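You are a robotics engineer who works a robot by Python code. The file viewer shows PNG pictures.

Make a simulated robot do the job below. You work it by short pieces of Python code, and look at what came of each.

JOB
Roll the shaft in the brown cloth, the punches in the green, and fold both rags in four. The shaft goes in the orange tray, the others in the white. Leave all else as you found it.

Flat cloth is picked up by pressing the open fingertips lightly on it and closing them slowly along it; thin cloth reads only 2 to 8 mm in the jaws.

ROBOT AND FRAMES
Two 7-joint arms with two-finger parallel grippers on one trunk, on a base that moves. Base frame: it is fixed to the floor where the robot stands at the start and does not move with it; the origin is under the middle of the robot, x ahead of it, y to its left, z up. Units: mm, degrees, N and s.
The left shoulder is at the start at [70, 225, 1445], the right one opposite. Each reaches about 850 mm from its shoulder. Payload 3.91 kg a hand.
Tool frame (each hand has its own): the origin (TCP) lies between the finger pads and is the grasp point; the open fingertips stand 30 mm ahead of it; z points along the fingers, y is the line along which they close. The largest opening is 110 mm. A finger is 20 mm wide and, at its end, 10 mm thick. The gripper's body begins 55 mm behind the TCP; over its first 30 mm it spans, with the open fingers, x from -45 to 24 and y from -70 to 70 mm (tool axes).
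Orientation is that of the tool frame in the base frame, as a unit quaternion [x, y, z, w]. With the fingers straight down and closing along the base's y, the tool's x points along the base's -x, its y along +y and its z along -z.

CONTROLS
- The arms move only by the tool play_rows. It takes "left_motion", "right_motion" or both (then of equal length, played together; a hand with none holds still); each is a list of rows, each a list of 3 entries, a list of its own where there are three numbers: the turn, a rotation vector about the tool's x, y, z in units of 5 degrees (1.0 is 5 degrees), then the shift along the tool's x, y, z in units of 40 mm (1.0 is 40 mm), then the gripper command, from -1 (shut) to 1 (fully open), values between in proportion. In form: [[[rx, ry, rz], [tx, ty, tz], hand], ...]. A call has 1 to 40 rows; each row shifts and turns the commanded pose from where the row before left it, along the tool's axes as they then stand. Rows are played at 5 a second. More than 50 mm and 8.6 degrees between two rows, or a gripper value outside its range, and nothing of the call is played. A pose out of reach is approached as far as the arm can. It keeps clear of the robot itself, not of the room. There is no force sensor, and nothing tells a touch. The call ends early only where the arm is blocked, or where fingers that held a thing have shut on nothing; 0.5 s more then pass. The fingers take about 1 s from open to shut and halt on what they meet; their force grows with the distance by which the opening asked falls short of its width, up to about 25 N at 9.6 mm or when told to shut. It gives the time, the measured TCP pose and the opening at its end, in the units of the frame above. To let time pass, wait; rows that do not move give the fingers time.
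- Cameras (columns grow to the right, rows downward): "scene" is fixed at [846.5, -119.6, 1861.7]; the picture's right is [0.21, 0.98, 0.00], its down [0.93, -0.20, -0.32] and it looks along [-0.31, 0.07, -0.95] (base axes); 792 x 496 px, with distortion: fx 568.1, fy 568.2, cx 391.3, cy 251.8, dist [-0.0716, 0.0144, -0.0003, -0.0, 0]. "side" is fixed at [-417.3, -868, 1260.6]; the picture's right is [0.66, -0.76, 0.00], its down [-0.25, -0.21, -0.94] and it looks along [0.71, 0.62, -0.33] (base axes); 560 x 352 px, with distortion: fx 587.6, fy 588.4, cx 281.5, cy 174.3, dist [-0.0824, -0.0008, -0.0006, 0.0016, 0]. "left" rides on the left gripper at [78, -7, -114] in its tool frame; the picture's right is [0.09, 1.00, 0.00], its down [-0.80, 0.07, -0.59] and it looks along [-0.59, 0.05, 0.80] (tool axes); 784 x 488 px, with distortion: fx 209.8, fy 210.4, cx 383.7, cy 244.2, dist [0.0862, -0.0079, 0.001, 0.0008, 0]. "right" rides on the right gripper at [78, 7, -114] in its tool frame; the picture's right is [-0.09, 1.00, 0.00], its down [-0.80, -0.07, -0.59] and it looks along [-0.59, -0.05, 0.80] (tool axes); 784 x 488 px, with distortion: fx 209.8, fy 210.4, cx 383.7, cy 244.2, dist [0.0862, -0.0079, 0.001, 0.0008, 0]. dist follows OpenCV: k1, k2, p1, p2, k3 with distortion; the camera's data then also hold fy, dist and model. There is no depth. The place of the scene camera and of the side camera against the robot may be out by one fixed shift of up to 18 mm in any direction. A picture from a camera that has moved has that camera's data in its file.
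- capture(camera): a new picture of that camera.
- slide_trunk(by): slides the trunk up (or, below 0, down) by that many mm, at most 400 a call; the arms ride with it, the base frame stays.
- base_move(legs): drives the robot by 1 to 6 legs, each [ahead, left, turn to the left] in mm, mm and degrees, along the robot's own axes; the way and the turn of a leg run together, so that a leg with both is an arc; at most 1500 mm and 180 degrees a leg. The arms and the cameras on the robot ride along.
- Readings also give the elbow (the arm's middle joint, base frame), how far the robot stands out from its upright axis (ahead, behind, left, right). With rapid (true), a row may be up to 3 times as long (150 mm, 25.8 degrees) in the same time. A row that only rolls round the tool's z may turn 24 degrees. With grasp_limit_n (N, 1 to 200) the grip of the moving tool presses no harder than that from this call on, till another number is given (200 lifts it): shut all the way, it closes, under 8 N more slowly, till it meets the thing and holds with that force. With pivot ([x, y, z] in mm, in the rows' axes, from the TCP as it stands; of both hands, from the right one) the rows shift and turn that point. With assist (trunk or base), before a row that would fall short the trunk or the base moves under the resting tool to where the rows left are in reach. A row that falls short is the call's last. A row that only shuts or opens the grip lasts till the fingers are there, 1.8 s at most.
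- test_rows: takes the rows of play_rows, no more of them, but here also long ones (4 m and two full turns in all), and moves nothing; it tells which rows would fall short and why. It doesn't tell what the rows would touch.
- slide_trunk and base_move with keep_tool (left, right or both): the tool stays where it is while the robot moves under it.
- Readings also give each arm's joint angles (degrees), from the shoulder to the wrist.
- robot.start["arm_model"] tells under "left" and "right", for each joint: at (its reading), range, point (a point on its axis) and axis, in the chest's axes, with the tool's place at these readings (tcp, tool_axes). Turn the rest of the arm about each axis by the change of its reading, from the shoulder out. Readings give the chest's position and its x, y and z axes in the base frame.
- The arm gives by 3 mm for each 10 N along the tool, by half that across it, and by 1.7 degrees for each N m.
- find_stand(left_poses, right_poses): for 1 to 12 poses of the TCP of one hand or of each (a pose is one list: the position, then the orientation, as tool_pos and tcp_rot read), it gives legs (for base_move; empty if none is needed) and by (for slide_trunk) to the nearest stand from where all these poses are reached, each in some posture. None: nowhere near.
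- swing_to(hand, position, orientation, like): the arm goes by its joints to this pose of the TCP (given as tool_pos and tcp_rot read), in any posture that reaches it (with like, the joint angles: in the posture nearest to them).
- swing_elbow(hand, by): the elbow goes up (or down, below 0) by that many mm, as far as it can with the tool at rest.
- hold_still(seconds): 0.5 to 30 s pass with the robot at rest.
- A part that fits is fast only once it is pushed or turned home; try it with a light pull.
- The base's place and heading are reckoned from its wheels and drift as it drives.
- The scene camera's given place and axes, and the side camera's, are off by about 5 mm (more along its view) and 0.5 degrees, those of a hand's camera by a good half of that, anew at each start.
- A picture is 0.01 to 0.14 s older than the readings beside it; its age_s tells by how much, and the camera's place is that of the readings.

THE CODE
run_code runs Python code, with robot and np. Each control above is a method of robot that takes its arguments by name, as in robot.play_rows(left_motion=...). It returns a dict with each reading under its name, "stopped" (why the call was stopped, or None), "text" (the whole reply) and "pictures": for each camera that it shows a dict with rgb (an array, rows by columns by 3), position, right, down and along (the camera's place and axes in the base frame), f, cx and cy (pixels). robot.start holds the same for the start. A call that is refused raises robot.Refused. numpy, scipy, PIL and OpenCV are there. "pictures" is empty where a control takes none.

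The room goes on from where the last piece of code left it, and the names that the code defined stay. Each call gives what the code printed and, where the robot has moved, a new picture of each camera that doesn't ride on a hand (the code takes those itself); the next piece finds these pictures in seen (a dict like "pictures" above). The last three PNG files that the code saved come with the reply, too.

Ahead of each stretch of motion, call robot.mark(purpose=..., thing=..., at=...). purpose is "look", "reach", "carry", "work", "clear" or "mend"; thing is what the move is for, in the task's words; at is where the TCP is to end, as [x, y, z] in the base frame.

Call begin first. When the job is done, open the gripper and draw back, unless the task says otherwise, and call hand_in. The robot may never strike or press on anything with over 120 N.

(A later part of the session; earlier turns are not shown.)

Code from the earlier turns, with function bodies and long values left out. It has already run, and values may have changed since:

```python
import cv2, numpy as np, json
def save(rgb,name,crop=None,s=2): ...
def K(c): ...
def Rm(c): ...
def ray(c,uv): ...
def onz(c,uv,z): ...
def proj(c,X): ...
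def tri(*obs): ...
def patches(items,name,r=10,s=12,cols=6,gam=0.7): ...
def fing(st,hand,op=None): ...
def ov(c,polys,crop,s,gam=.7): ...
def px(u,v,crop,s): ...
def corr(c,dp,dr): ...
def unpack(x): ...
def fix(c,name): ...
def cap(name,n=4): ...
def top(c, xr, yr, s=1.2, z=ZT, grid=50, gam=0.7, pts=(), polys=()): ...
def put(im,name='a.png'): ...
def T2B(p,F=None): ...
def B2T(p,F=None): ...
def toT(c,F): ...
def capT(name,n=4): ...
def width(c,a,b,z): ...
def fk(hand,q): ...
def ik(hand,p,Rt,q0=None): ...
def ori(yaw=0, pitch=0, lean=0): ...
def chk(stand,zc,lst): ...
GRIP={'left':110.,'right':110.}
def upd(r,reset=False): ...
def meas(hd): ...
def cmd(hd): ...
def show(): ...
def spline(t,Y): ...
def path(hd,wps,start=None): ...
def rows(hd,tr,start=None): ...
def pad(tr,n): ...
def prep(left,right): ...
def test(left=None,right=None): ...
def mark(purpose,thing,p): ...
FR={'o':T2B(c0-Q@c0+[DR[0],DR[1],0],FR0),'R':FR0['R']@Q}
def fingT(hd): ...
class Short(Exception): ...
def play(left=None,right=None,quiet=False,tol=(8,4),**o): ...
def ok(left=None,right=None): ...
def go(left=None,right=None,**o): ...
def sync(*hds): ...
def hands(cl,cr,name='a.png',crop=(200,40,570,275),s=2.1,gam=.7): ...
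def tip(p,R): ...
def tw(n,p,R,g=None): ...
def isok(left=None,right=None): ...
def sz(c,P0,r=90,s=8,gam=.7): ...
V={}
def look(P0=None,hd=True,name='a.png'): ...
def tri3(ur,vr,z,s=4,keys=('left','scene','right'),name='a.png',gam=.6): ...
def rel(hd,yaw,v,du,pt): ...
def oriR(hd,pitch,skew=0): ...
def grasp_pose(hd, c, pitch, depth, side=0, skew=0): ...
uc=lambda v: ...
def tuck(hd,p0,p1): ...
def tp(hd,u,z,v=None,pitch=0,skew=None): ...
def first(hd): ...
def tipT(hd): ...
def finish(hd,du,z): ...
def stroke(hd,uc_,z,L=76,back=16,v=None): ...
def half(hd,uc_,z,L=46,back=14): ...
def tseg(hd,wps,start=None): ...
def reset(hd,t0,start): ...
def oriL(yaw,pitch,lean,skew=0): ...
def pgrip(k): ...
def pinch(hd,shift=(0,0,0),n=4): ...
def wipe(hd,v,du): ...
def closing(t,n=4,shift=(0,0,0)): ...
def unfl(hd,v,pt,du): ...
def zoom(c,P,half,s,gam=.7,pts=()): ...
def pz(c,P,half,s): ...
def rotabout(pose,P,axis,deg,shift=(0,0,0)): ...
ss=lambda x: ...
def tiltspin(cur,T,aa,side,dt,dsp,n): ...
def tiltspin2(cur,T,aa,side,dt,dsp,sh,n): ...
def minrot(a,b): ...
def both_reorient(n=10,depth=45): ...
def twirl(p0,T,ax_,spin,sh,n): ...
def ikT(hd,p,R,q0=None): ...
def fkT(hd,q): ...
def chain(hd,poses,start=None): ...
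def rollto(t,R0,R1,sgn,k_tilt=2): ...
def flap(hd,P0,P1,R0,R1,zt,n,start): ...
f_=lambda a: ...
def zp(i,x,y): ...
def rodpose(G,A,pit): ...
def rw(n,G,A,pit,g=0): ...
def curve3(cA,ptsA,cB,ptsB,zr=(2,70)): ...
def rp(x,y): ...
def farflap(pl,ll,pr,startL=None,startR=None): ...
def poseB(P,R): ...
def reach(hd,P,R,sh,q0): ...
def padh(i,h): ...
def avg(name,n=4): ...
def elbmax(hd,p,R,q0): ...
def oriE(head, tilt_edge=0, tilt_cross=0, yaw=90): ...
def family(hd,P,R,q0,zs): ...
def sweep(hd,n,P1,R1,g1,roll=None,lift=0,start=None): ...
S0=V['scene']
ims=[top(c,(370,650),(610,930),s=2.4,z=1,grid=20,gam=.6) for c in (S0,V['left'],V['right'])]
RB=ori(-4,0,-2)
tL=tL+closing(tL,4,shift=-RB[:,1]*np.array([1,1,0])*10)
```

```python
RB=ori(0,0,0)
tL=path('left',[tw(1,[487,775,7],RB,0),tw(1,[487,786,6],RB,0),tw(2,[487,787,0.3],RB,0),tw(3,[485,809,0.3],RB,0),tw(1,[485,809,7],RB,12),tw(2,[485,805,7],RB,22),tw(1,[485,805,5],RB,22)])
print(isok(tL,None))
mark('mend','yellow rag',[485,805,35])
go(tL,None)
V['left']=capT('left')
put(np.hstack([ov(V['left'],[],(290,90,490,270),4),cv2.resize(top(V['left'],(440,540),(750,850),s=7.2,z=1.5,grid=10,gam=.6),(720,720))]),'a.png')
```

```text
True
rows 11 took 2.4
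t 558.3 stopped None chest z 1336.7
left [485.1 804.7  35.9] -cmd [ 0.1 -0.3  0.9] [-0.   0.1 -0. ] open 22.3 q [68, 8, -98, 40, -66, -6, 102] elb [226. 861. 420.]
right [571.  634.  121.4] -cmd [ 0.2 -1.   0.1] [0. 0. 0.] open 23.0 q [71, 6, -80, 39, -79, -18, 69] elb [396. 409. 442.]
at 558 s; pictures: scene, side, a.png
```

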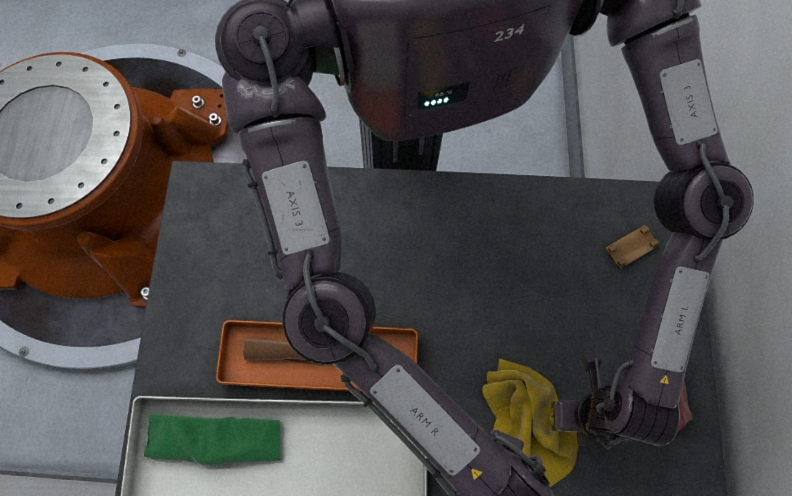

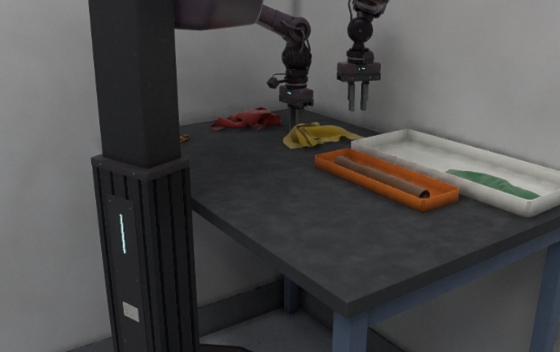

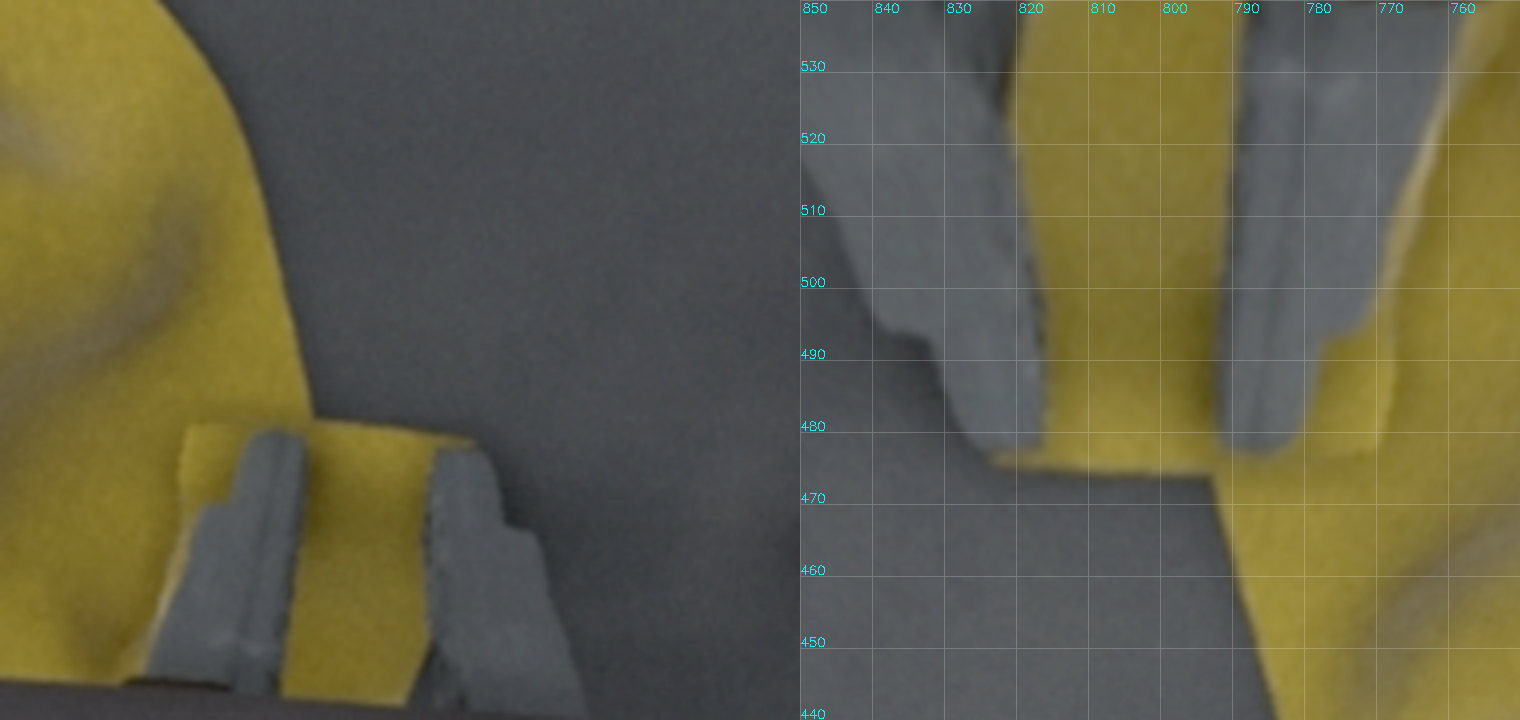

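```python
RS=ori(-28.5,0,0)
tL=path('left',[tw(1,[483,804,12],ori(-5,0,0),24),tw(4,[470.5,796.5,10],RS,30),tw(2,[470.5,796.5,-0.5],RS,30)])
p,R,g=tL[-1]
tL+=[(p,R,x) for x in (30,39,48,57,66,66,66)]
print(isok(tL,None))
mark('mend','yellow rag',[470,796,30])
go(tL,None)
V['left']=capT('left')
put(np.hstack([ov(V['left'],[],(290,90,490,270),4),cv2.resize(top(V['left'],(420,560),(730,870),s=5,z=1.5,grid=10,gam=.6),(720,720))]),'a.png')
```

```text
True
rows 14 took 3.3
t 561.6 stopped None chest z 1336.9
left [470.3 795.8  32.5] -cmd [-0.2 -0.7  3. ] [ 0.1 -0.4 -0.2] open 65.5 q [70, 10, -106, 49, -62, -3, 82] elb [223. 875. 430.]
right [570.7 633.8 121.5] -cmd [-0.1 -1.2  0.2] [0. 0. 0.] open 23.0 q [71, 6, -80, 38, -79, -18, 69] elb [396. 410. 442.]
at 562 s; pictures: scene, side, a.png
```

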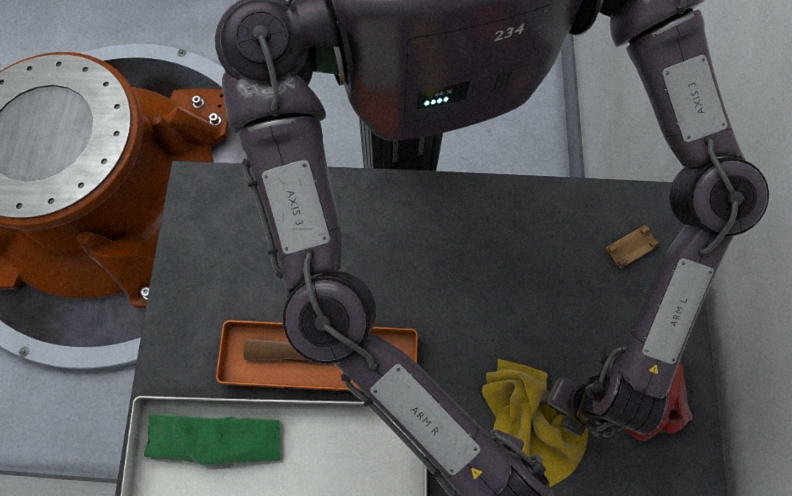

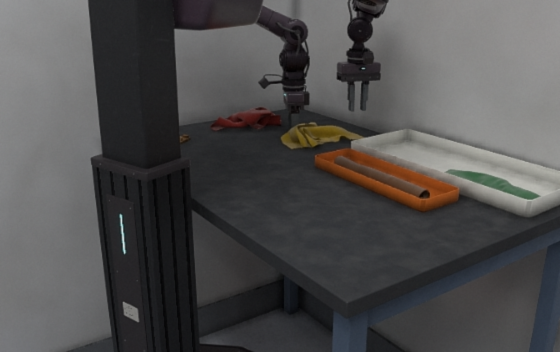

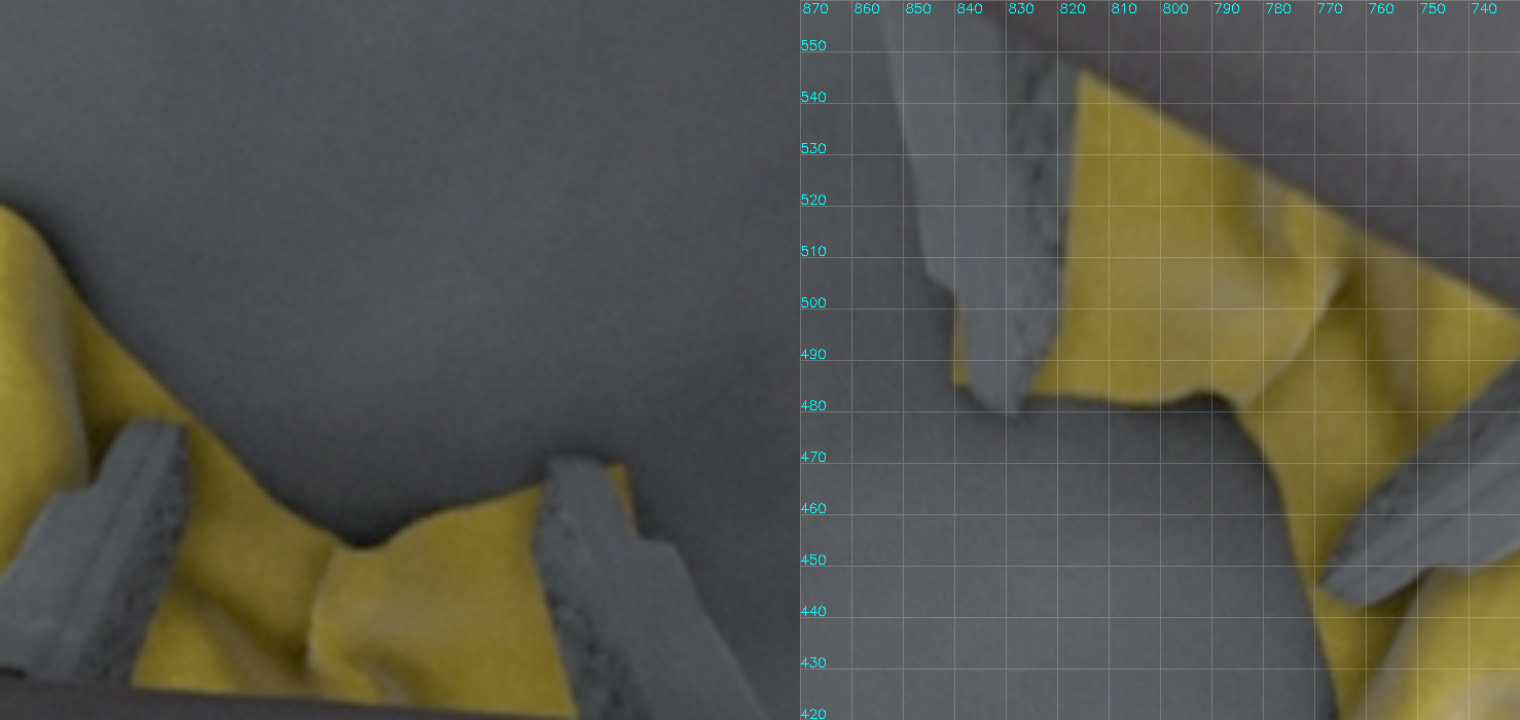

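```python
RB=ori(-4,0,0)
tL=path('left',[tw(2,[473,799,16],ori(-26,0,0),62),tw(4,[499,825,12],RB,22),tw(2,[499,825,5],RB,22)])
print(isok(tL,None))
mark('reach','yellow rag',[499,825,30])
go(tL,None)
V['left']=capT('left')
put(np.hstack([ov(V['left'],[],(290,90,490,270),4),cv2.resize(top(V['left'],(450,550),(770,870),s=7.2,z=1.5,grid=10,gam=.6),(720,720))]),'a.png')
```

```text
True
rows 8 took 2.8
t 564.4 stopped None chest z 1336.9
left [498.6 825.4  35.2] -cmd [-0.4  0.4  0.2] [ 0.  -0.1  0. ] open 22.3 q [68, 4, -100, 30, -65, -1, 94] elb [234. 843. 422.]
right [570.8 634.1 121.3] -cmd [ 0.  -0.9  0. ] [0. 0. 0.] open 23.0 q [71, 6, -80, 39, -79, -18, 69] elb [396. 409. 442.]
at 564 s; pictures: scene, side, a.png
```

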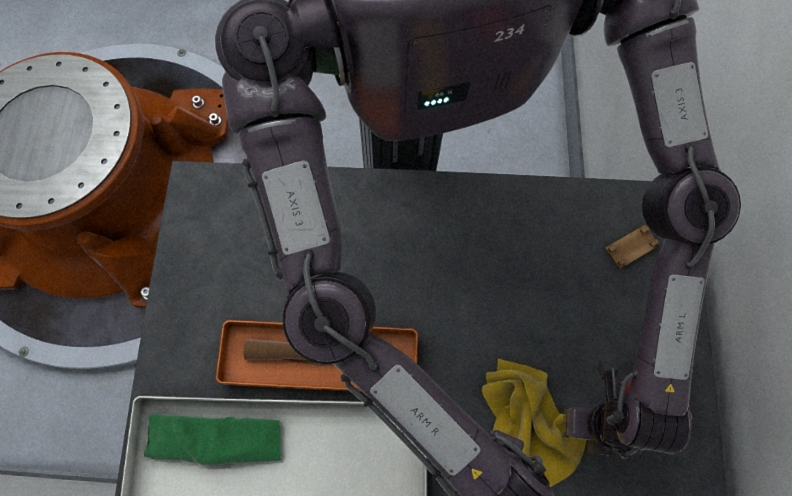

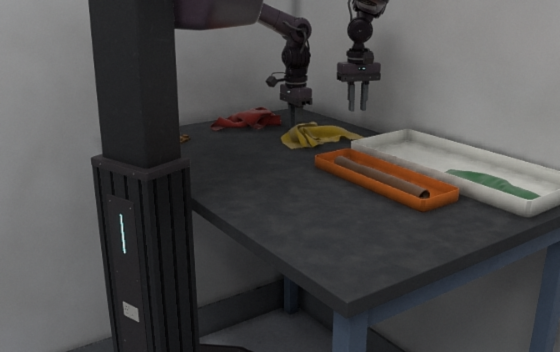

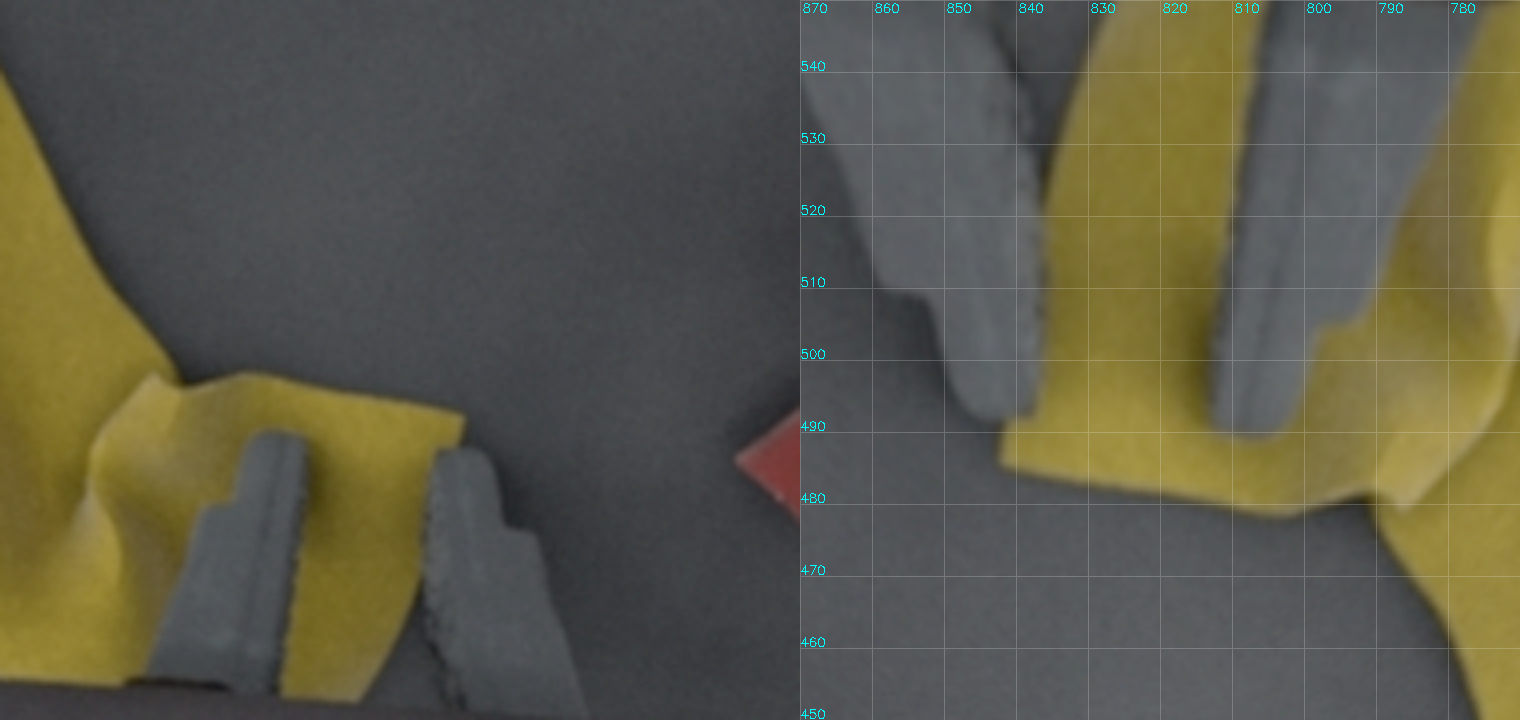

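```python
RB=ori(-9,0,0)
tL=path('left',[tw(1,[497,824.5,3.5],RB,22),tw(2,[497,824.5,0],RB,22)])
tL=tL+closing(tL,4,shift=-RB[:,1]*np.array([1,1,0])*10)
print(isok(tL,None))
mark('reach','yellow rag',[495,814,30])
go(tL,None)
V['left']=capT('left');V['right']=capT('right')
put(np.hstack([ov(V['left'],[],(290,90,490,270),4),cv2.resize(top(V['right'],(540,640),(600,700),s=7.2,z=1.5,grid=10,gam=.6),(720,720))]),'a.png')
```

```text
True
rows 8 took 2.0
t 566.4 stopped None chest z 1336.9
left [495.4 815.   32.4] -cmd [0.  0.4 2.4] [ 0.1  0.  -0.2] open 0.0 q [68, 4, -101, 32, -65, -2, 91] elb [234. 843. 421.]
right [570.8 633.8 121.3] -cmd [ 0.  -1.2  0. ] [0. 0. 0.] open 23.0 q [71, 6, -80, 38, -79, -18, 69] elb [396. 410. 442.]
at 566 s; pictures: scene, side, a.png
```

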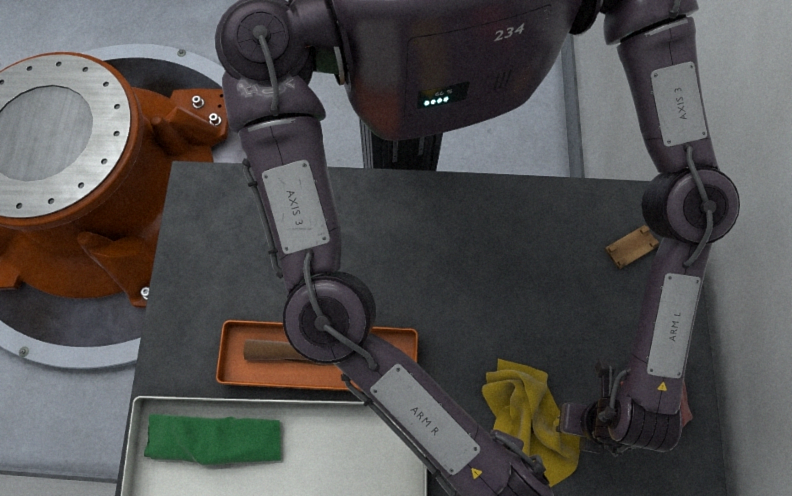

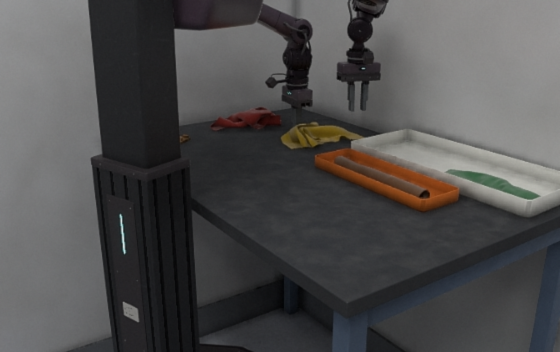

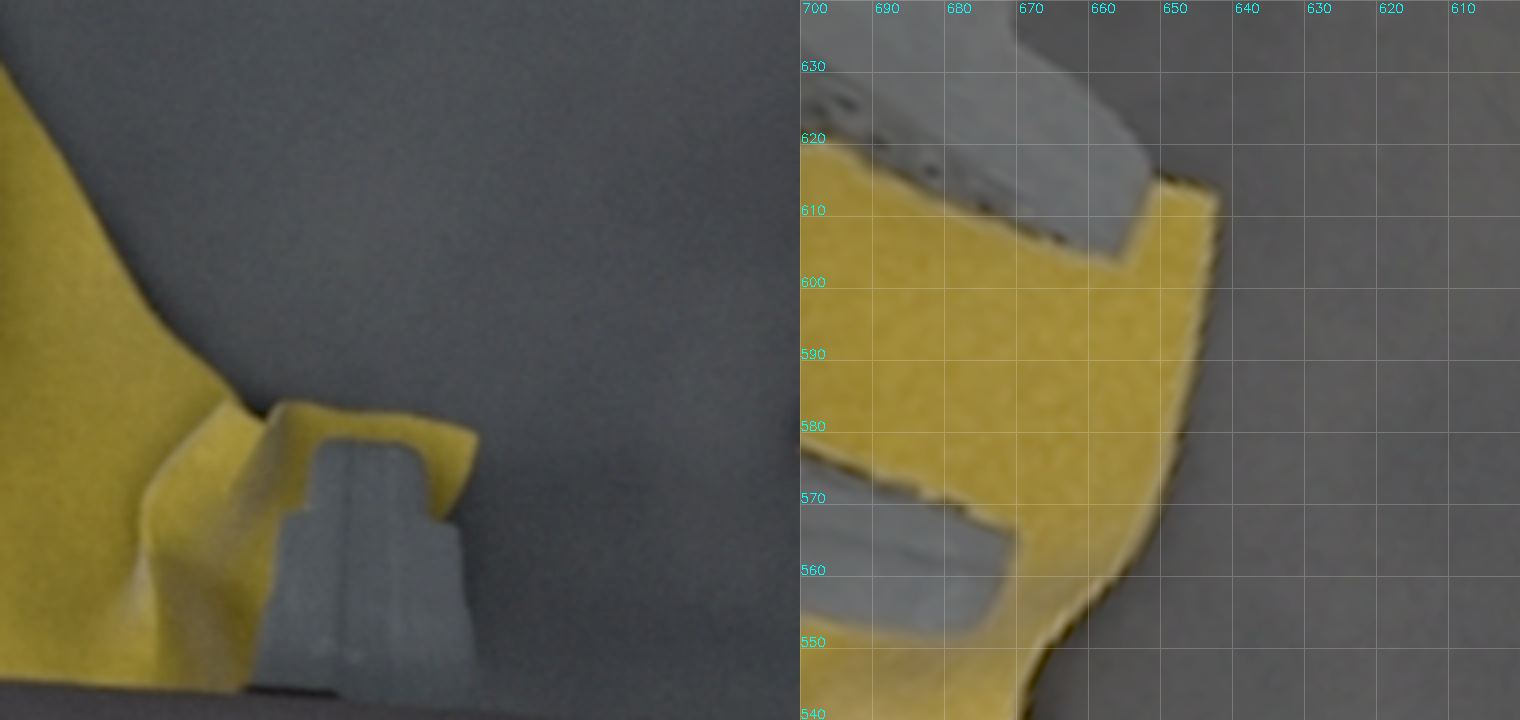

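```python
tL=path('left',[tw(1,[495.5,814,8],RB,10),tw(3,[495,811,8],RB,38)])
mark('mend','yellow rag',[495,811,38])
go(tL,None)
V['left']=capT('left')
put(np.hstack([ov(V['left'],[],(290,90,490,270),4),cv2.resize(top(V['left'],(450,550),(760,860),s=7.2,z=1.5,grid=10,gam=.6),(720,720))]),'a.png')
```

```text
rows 4 took 1.1
t 567.5 stopped None chest z 1336.9
left [494.5 811.   38.5] -cmd [-0.5  0.   0.5] [ 0.1  0.1 -0.2] open 38.2 q [69, 5, -100, 35, -66, -3, 92] elb [232. 849. 424.]
right [571.  633.8 121.3] -cmd [ 0.2 -1.2  0. ] [ 0.1  0.1 -0. ] open 23.0 q [71, 6, -80, 39, -79, -18, 69] elb [396. 409. 442.]
at 568 s; pictures: scene, side, a.png
```

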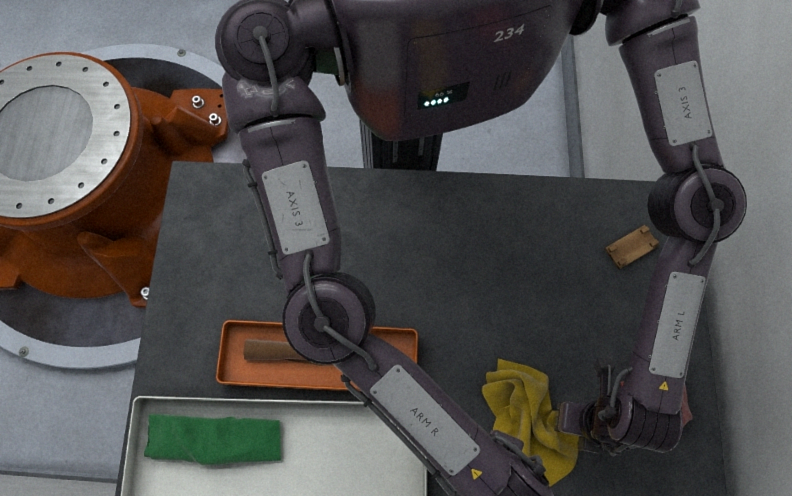

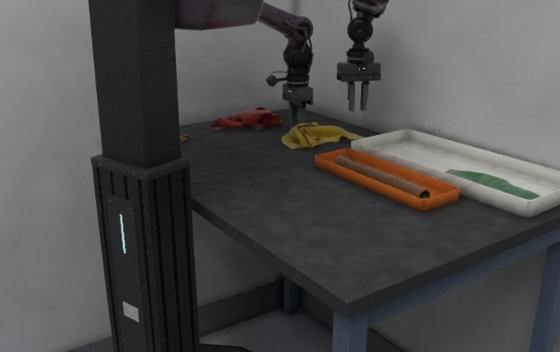

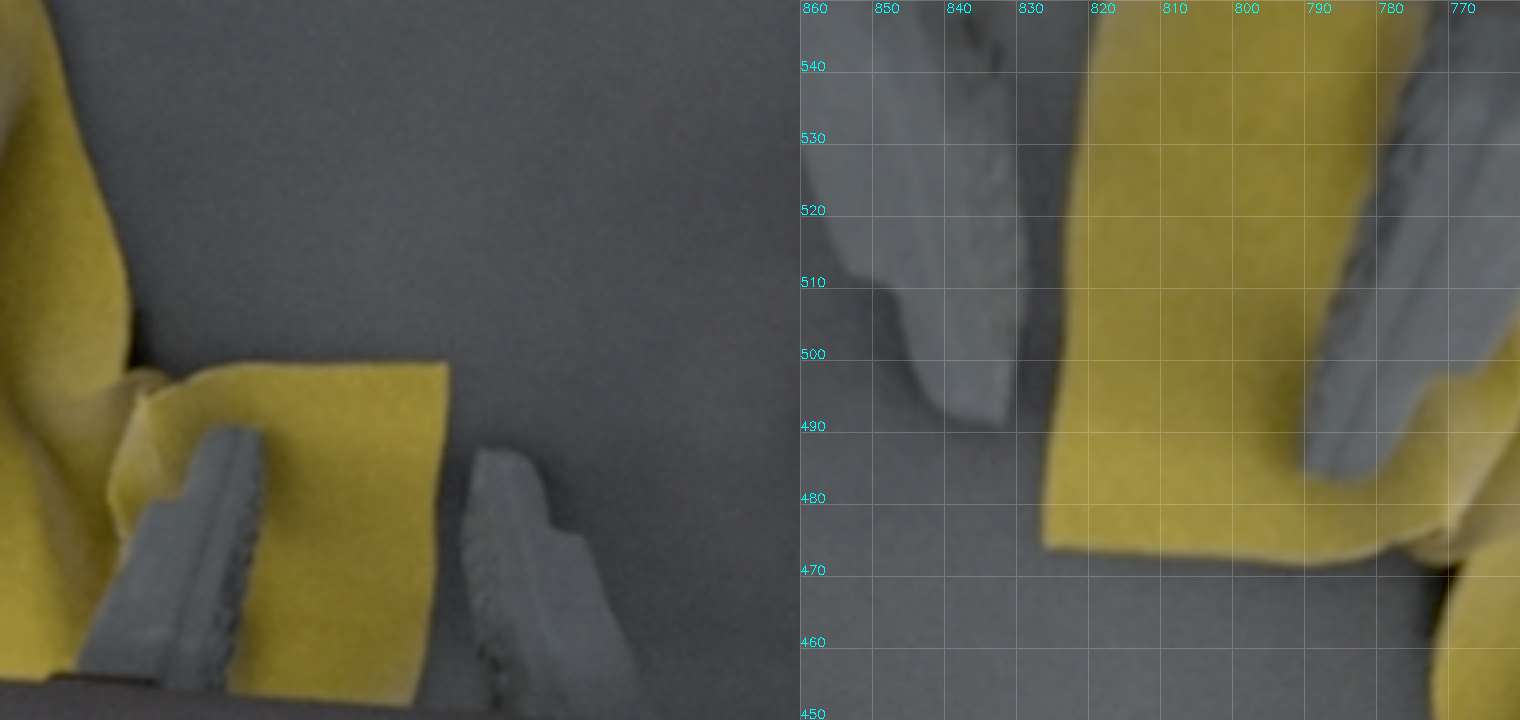

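```python
RB=ori(-6,0,0)
tL=path('left',[tw(2,[486,802.5,6],RB,35),tw(2,[486,802.5,-0.7],RB,35)])
tL=tL+closing(tL,7,shift=-RB[:,1]*np.array([1,1,0])*14)
mark('reach','yellow rag',[485,789,30])
go(tL,None)
V['left']=capT('left')
put(np.hstack([ov(V['left'],[],(290,90,490,270),4),cv2.resize(top(V['left'],(450,550),(740,840),s=7.2,z=1.5,grid=10,gam=.6),(720,720))]),'a.png')
```

```text
rows 12 took 2.9
t 570.4 stopped None chest z 1337.0
left [484.3 789.3  32.4] -cmd [-0.2  0.7  3.1] [ 0.  -0.3 -0.1] open 3.7 q [67, 6, -98, 40, -65, -7, 98] elb [227. 855. 418.]
right [570.7 633.9 121.4] -cmd [-0.1 -1.1  0.1] [0. 0. 0.] open 23.0 q [71, 6, -80, 38, -79, -18, 69] elb [396. 410. 442.]
at 570 s; pictures: scene, side, a.png
```

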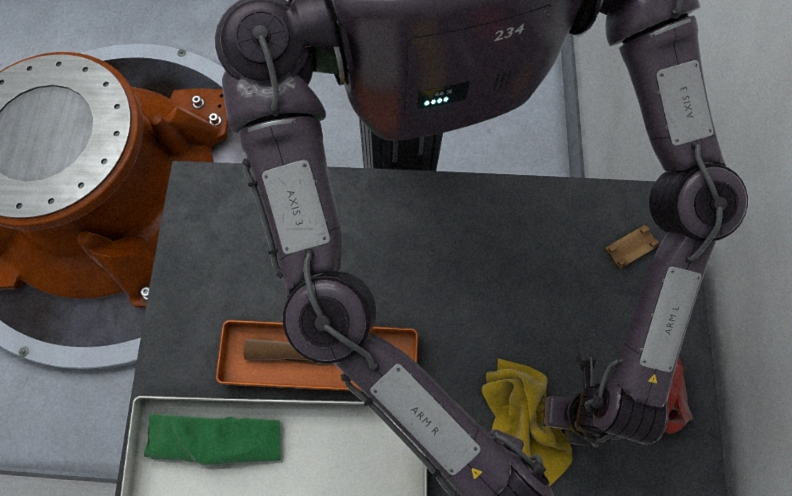

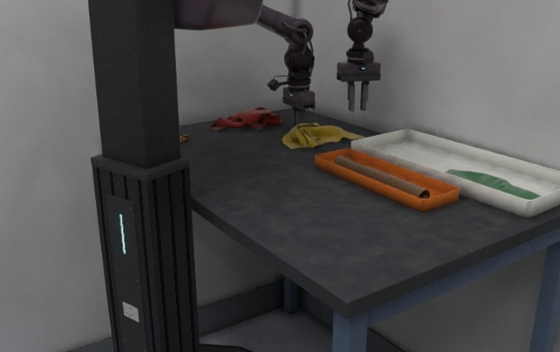

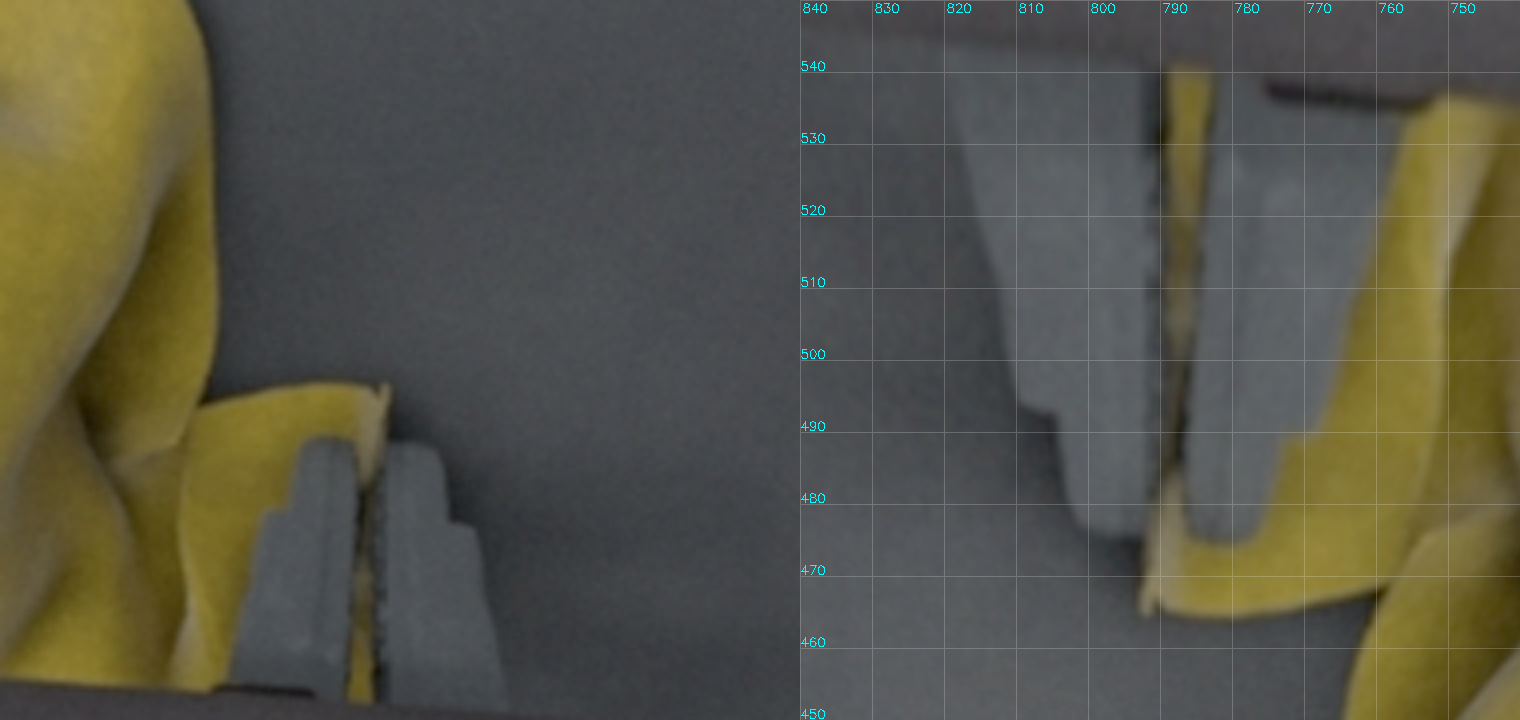

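```python
V['right']=capT('right')
put(top(V['right'],(520,660),(600,740),s=6,z=2,grid=10,gam=.6),'a.png')
for ln in (0,4,7,10):
    RC=oriL(90,0,ln,-18)
    tR=path('right',[tw(5,[596,662,16],RC,35),tw(2,[596,662,0],RC,35)])
    print(ln,isok(None,tR))
```

```text
0 True
4 True
7 True
10 True
at 570 s; pictures: scene, side, a.png
```

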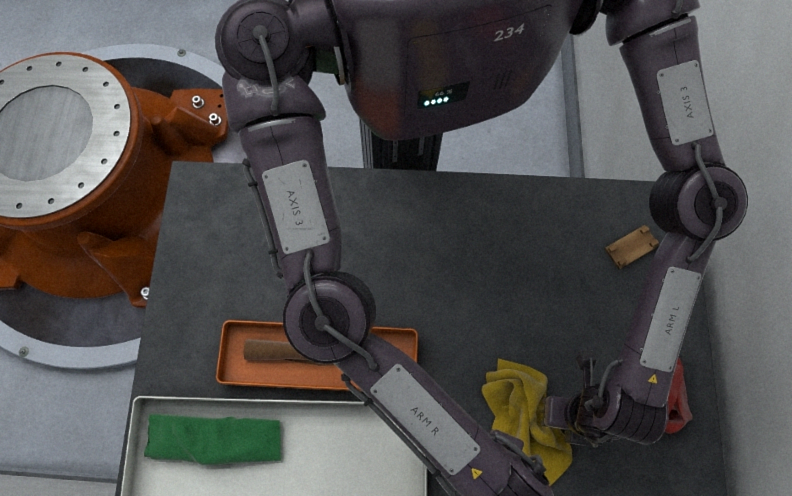

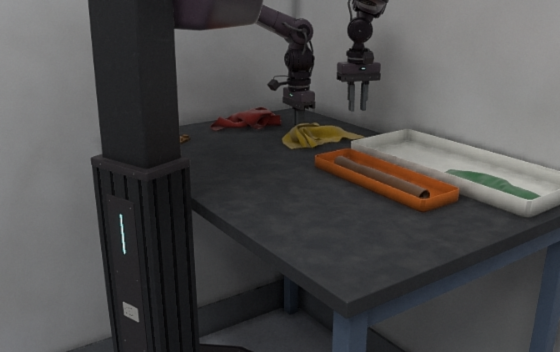

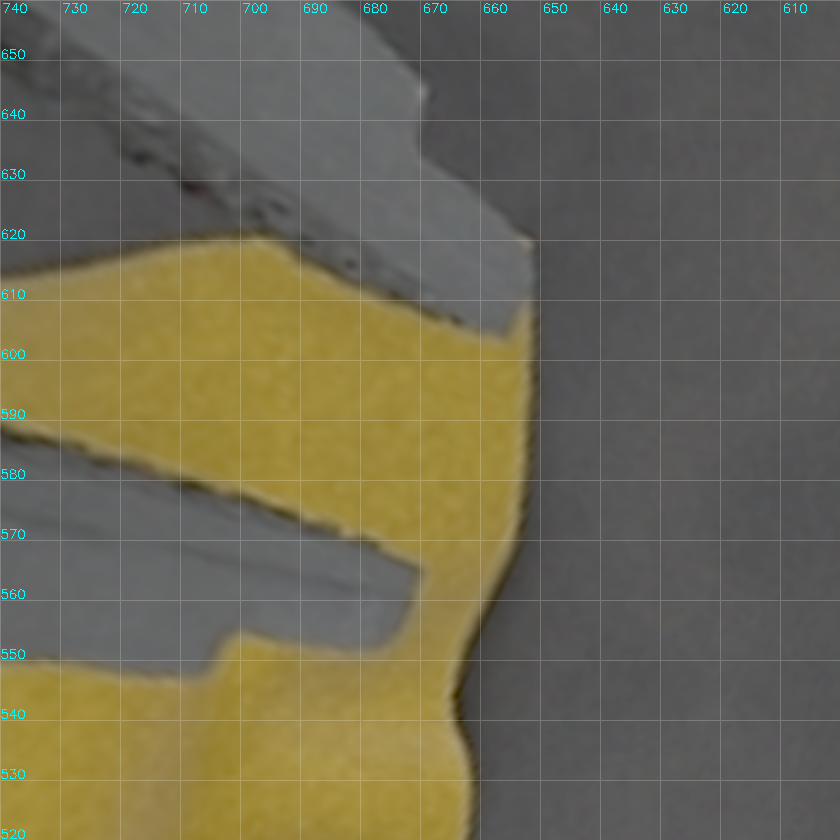

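```python
RC=ori(87,0,0)
tR=path('right',[tw(6,[594,665,22],RC,35)])
tL=path('left',[tw(4,[479,802,16],ori(-10,0,0))])
print(isok(tL,tR))
mark('reach','yellow rag',[594,665,40])
go(tL,tR)
V['right']=capT('right');V['left']=capT('left')
put(np.hstack([ov(V['right'],[],(300,90,500,270),4),cv2.resize(top(V['right'],(540,660),(620,740),s=6,z=2,grid=10,gam=.6),(720,720))]),'a.png')
```

```text
False
right hand would fall short: row 5, 6 (row 5: joint 3 at its end (1 is at the shoulder); short by 9.0 mm and 2.0 degrees; another posture of the arm reaches the last pose; with assist the robot looks for a place from which the rows are in reach)
Traceback (most recent call last):
  File "code236", line 6, in <module>
    go(tL,tR)
    ~~^^^^^^^
  File "code16", line 7, in go
    ok(left,right);return play(left,right,**o)
    ~~^^^^^^^^^^^^
  File "code16", line 5, in ok
    if 'every row is in reach' not in t: print(t);raise Short()
                                                  ^^^^^^^^^^^^^
Short
at 570 s; pictures: scene, side
```

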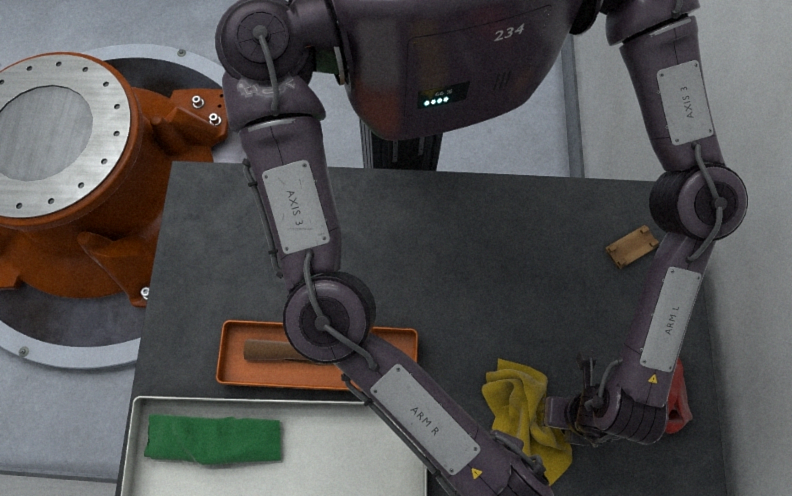

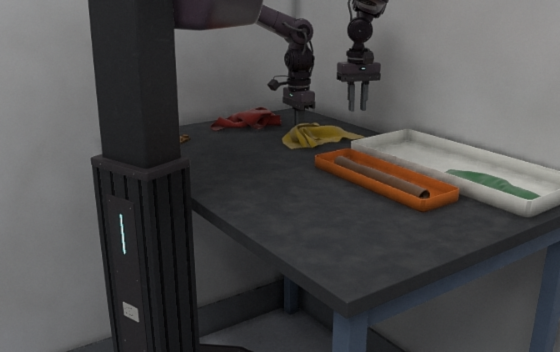

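```python
for ln in (3,4,5,6,8):
    RC=oriL(90,0,ln,-3)
    tR=path('right',[tw(6,[594,665,22],RC,35)])
    t2=path('right',[tw(3,[600,669,-1],RC,35)],start=tR[-1])
    o=isok(tL,tR+t2);print(ln,o)
    if o: break
RC=oriL(90,0,ln+1,-3);tR=path('right',[tw(6,[594,665,22],RC,35)])
mark('reach','yellow rag',[594,665,40])
go(tL,tR)
V['right']=capT('right');V['left']=capT('left')
put(np.hstack([ov(V['right'],[],(300,90,500,270),4),cv2.resize(top(V['right'],(540,660),(620,740),s=6,z=2,grid=10,gam=.6),(720,720))]),'a.png')
```

```text
3 False
4 False
5 True
rows 6 took 2.7
t 573.1 stopped None chest z 1336.4
left [479.  801.3  46.2] -cmd [ 0.  -0.7  0.2] [-0.2 -0.  -0.1] open 2.3 q [70, 10, -101, 47, -66, -5, 98] elb [223. 875. 431.]
right [595.5 662.9  50.7] -cmd [ 1.7  1.1 -1.1] [-0.3 -0.   0.2] open 35.0 q [70, -12, -135, 12, -51, 34, 68] elb [350. 489. 425.]
at 573 s; pictures: scene, side, a.png
```

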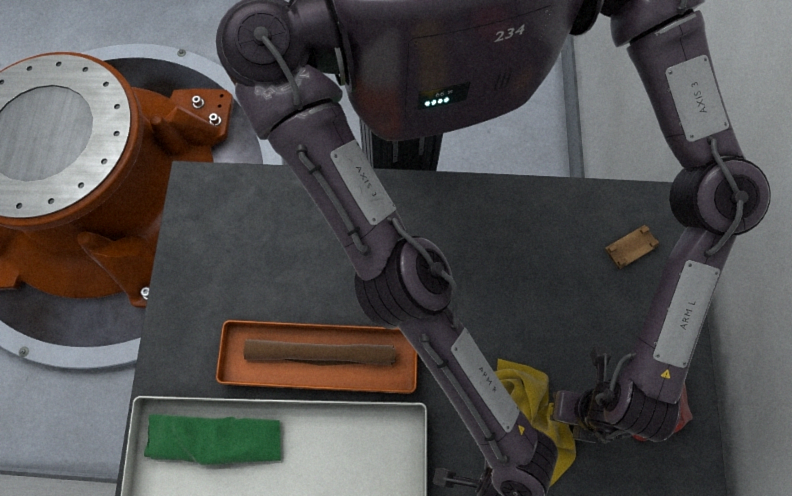

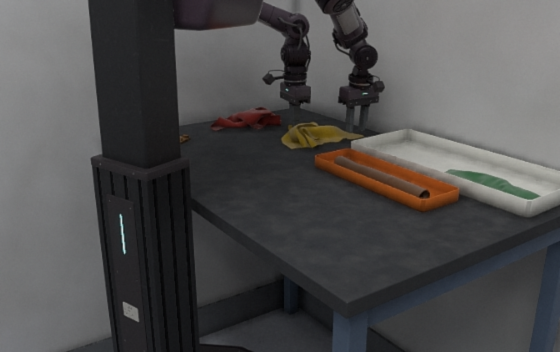

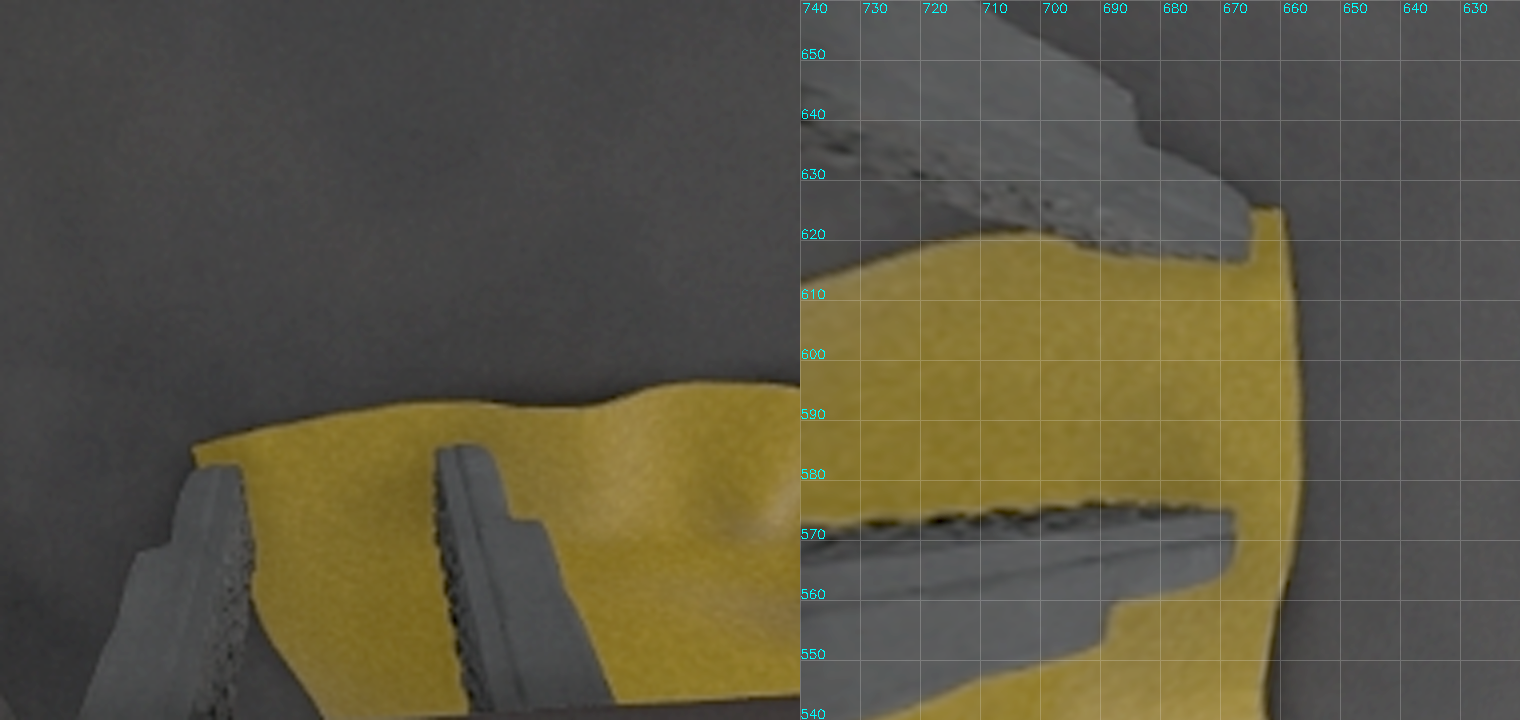

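```python
mark('reach','yellow rag',[590,675,30])
r=robot.slide_trunk(by=-50,keep_tool='both');upd(r,True);print(r['stopped']);show()
RC=oriL(90,0,2,5)
tR=path('right',[tw(3,[601,675,7],RC,35)])
t2=path('right',[tw(2,[601,675,-0.7],RC,35)],start=tR[-1])
print(isok(None,tR+t2))
go(None,tR)
V['right']=capT('right');V['left']=capT('left')
put(np.hstack([ov(V['right'],[],(300,90,500,270),4),cv2.resize(top(V['right'],(540,660),(620,740),s=6,z=2,grid=10,gam=.6),(720,720))]),'a.png')
```

```text
None
t 574.7 stopped None chest z 1286.5
left [478.8 801.4  46.7] -cmd [0. 0. 0.] [0. 0. 0.] open 2.3 q [75, 14, -99, 56, -71, -6, 102] elb [221. 898. 406.]
right [595.2 662.6  52.2] -cmd [0. 0. 0.] [0. 0. 0.] open 35.0 q [78, -2, -114, 31, -62, 16, 61] elb [389. 448. 418.]
True
rows 3 took 3.5
t 578.2 stopped None chest z 1286.5
left [478.6 801.4  46.3] -cmd [-0.2 -0.  -0.4] [-0.   0.1 -0. ] open 2.3 q [75, 14, -99, 56, -71, -6, 102] elb [221. 898. 406.]
right [600.2 672.7  36.4] -cmd [-0.9 -1.2 -0.6] [ 0.3  0.1 -0.1] open 35.0 q [55, -6, -19, 23, -45, -70, -16] elb [351. 448. 333.]
at 578 s; pictures: scene, side, a.png
```

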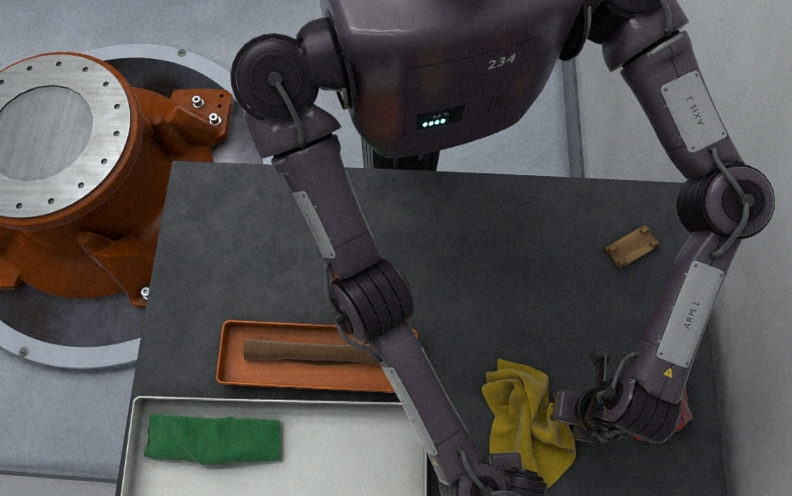

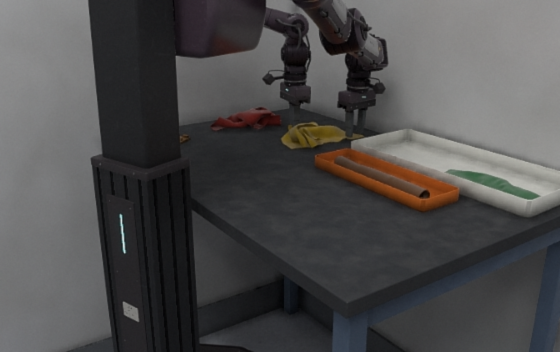

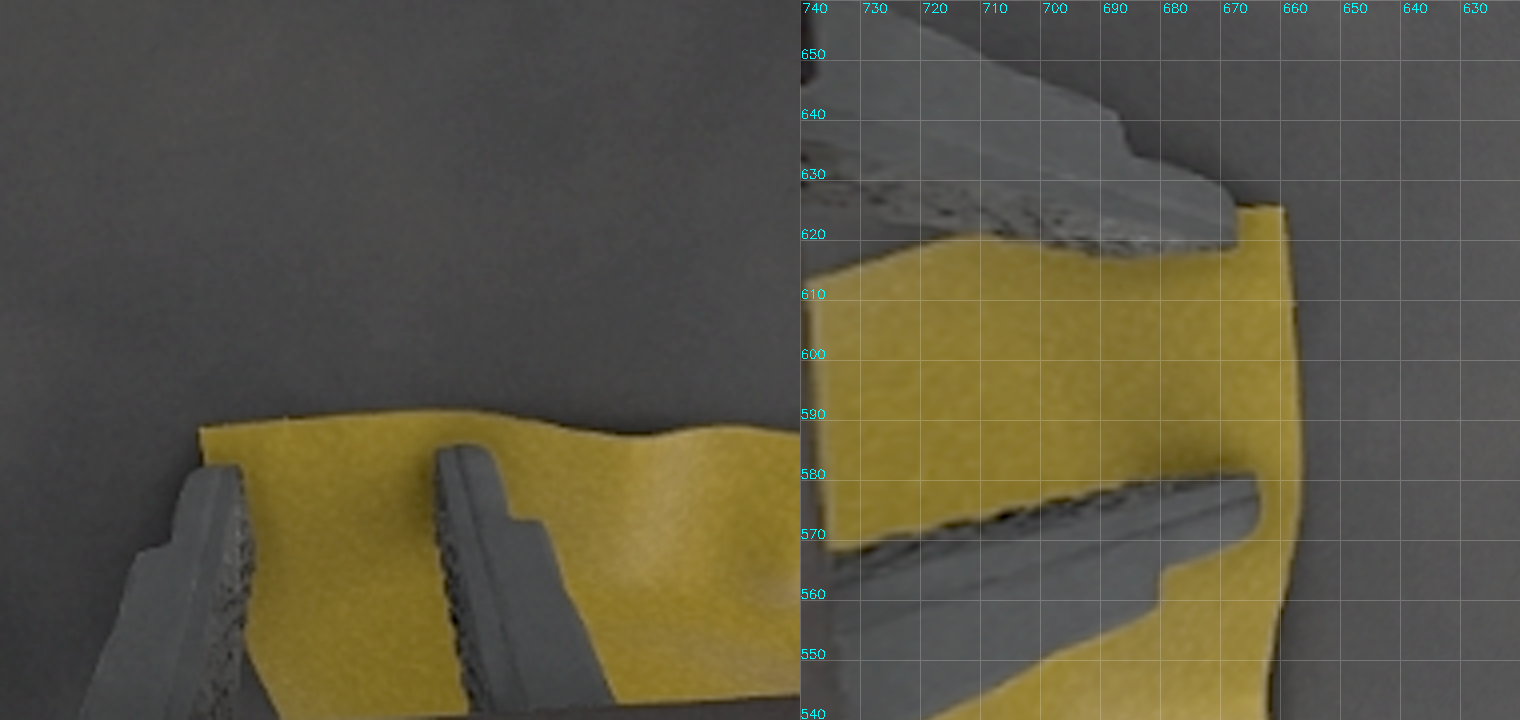

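```python
tR=path('right',[tw(2,[602,676,-0.3],RC,35)])
dirn=np.array([-np.cos(np.radians(5)),-np.sin(np.radians(5)),0])
tR=tR+closing(tR,7,shift=dirn*14)
mark('reach','yellow rag',[588,675,30])
go(None,tR)
V['right']=capT('right');V['left']=capT('left')
put(np.hstack([ov(V['left'],[],(290,90,490,270),4),ov(V['right'],[],(300,90,500,270),4)]),'a.png')
```

```text
rows 10 took 2.5
t 580.7 stopped None chest z 1286.5
left [478.6 801.4  46.4] -cmd [-0.2 -0.  -0.3] [0. 0. 0.] open 2.3 q [75, 14, -99, 56, -71, -5, 102] elb [221. 898. 406.]
right [588.4 673.5  32.4] -cmd [ 0.2 -0.2  2.7] [ 0.1 -0.1  0.1] open 2.5 q [52, -6, -20, 28, -48, -71, -12] elb [344. 443. 319.]
at 581 s; pictures: scene, side, a.png
```

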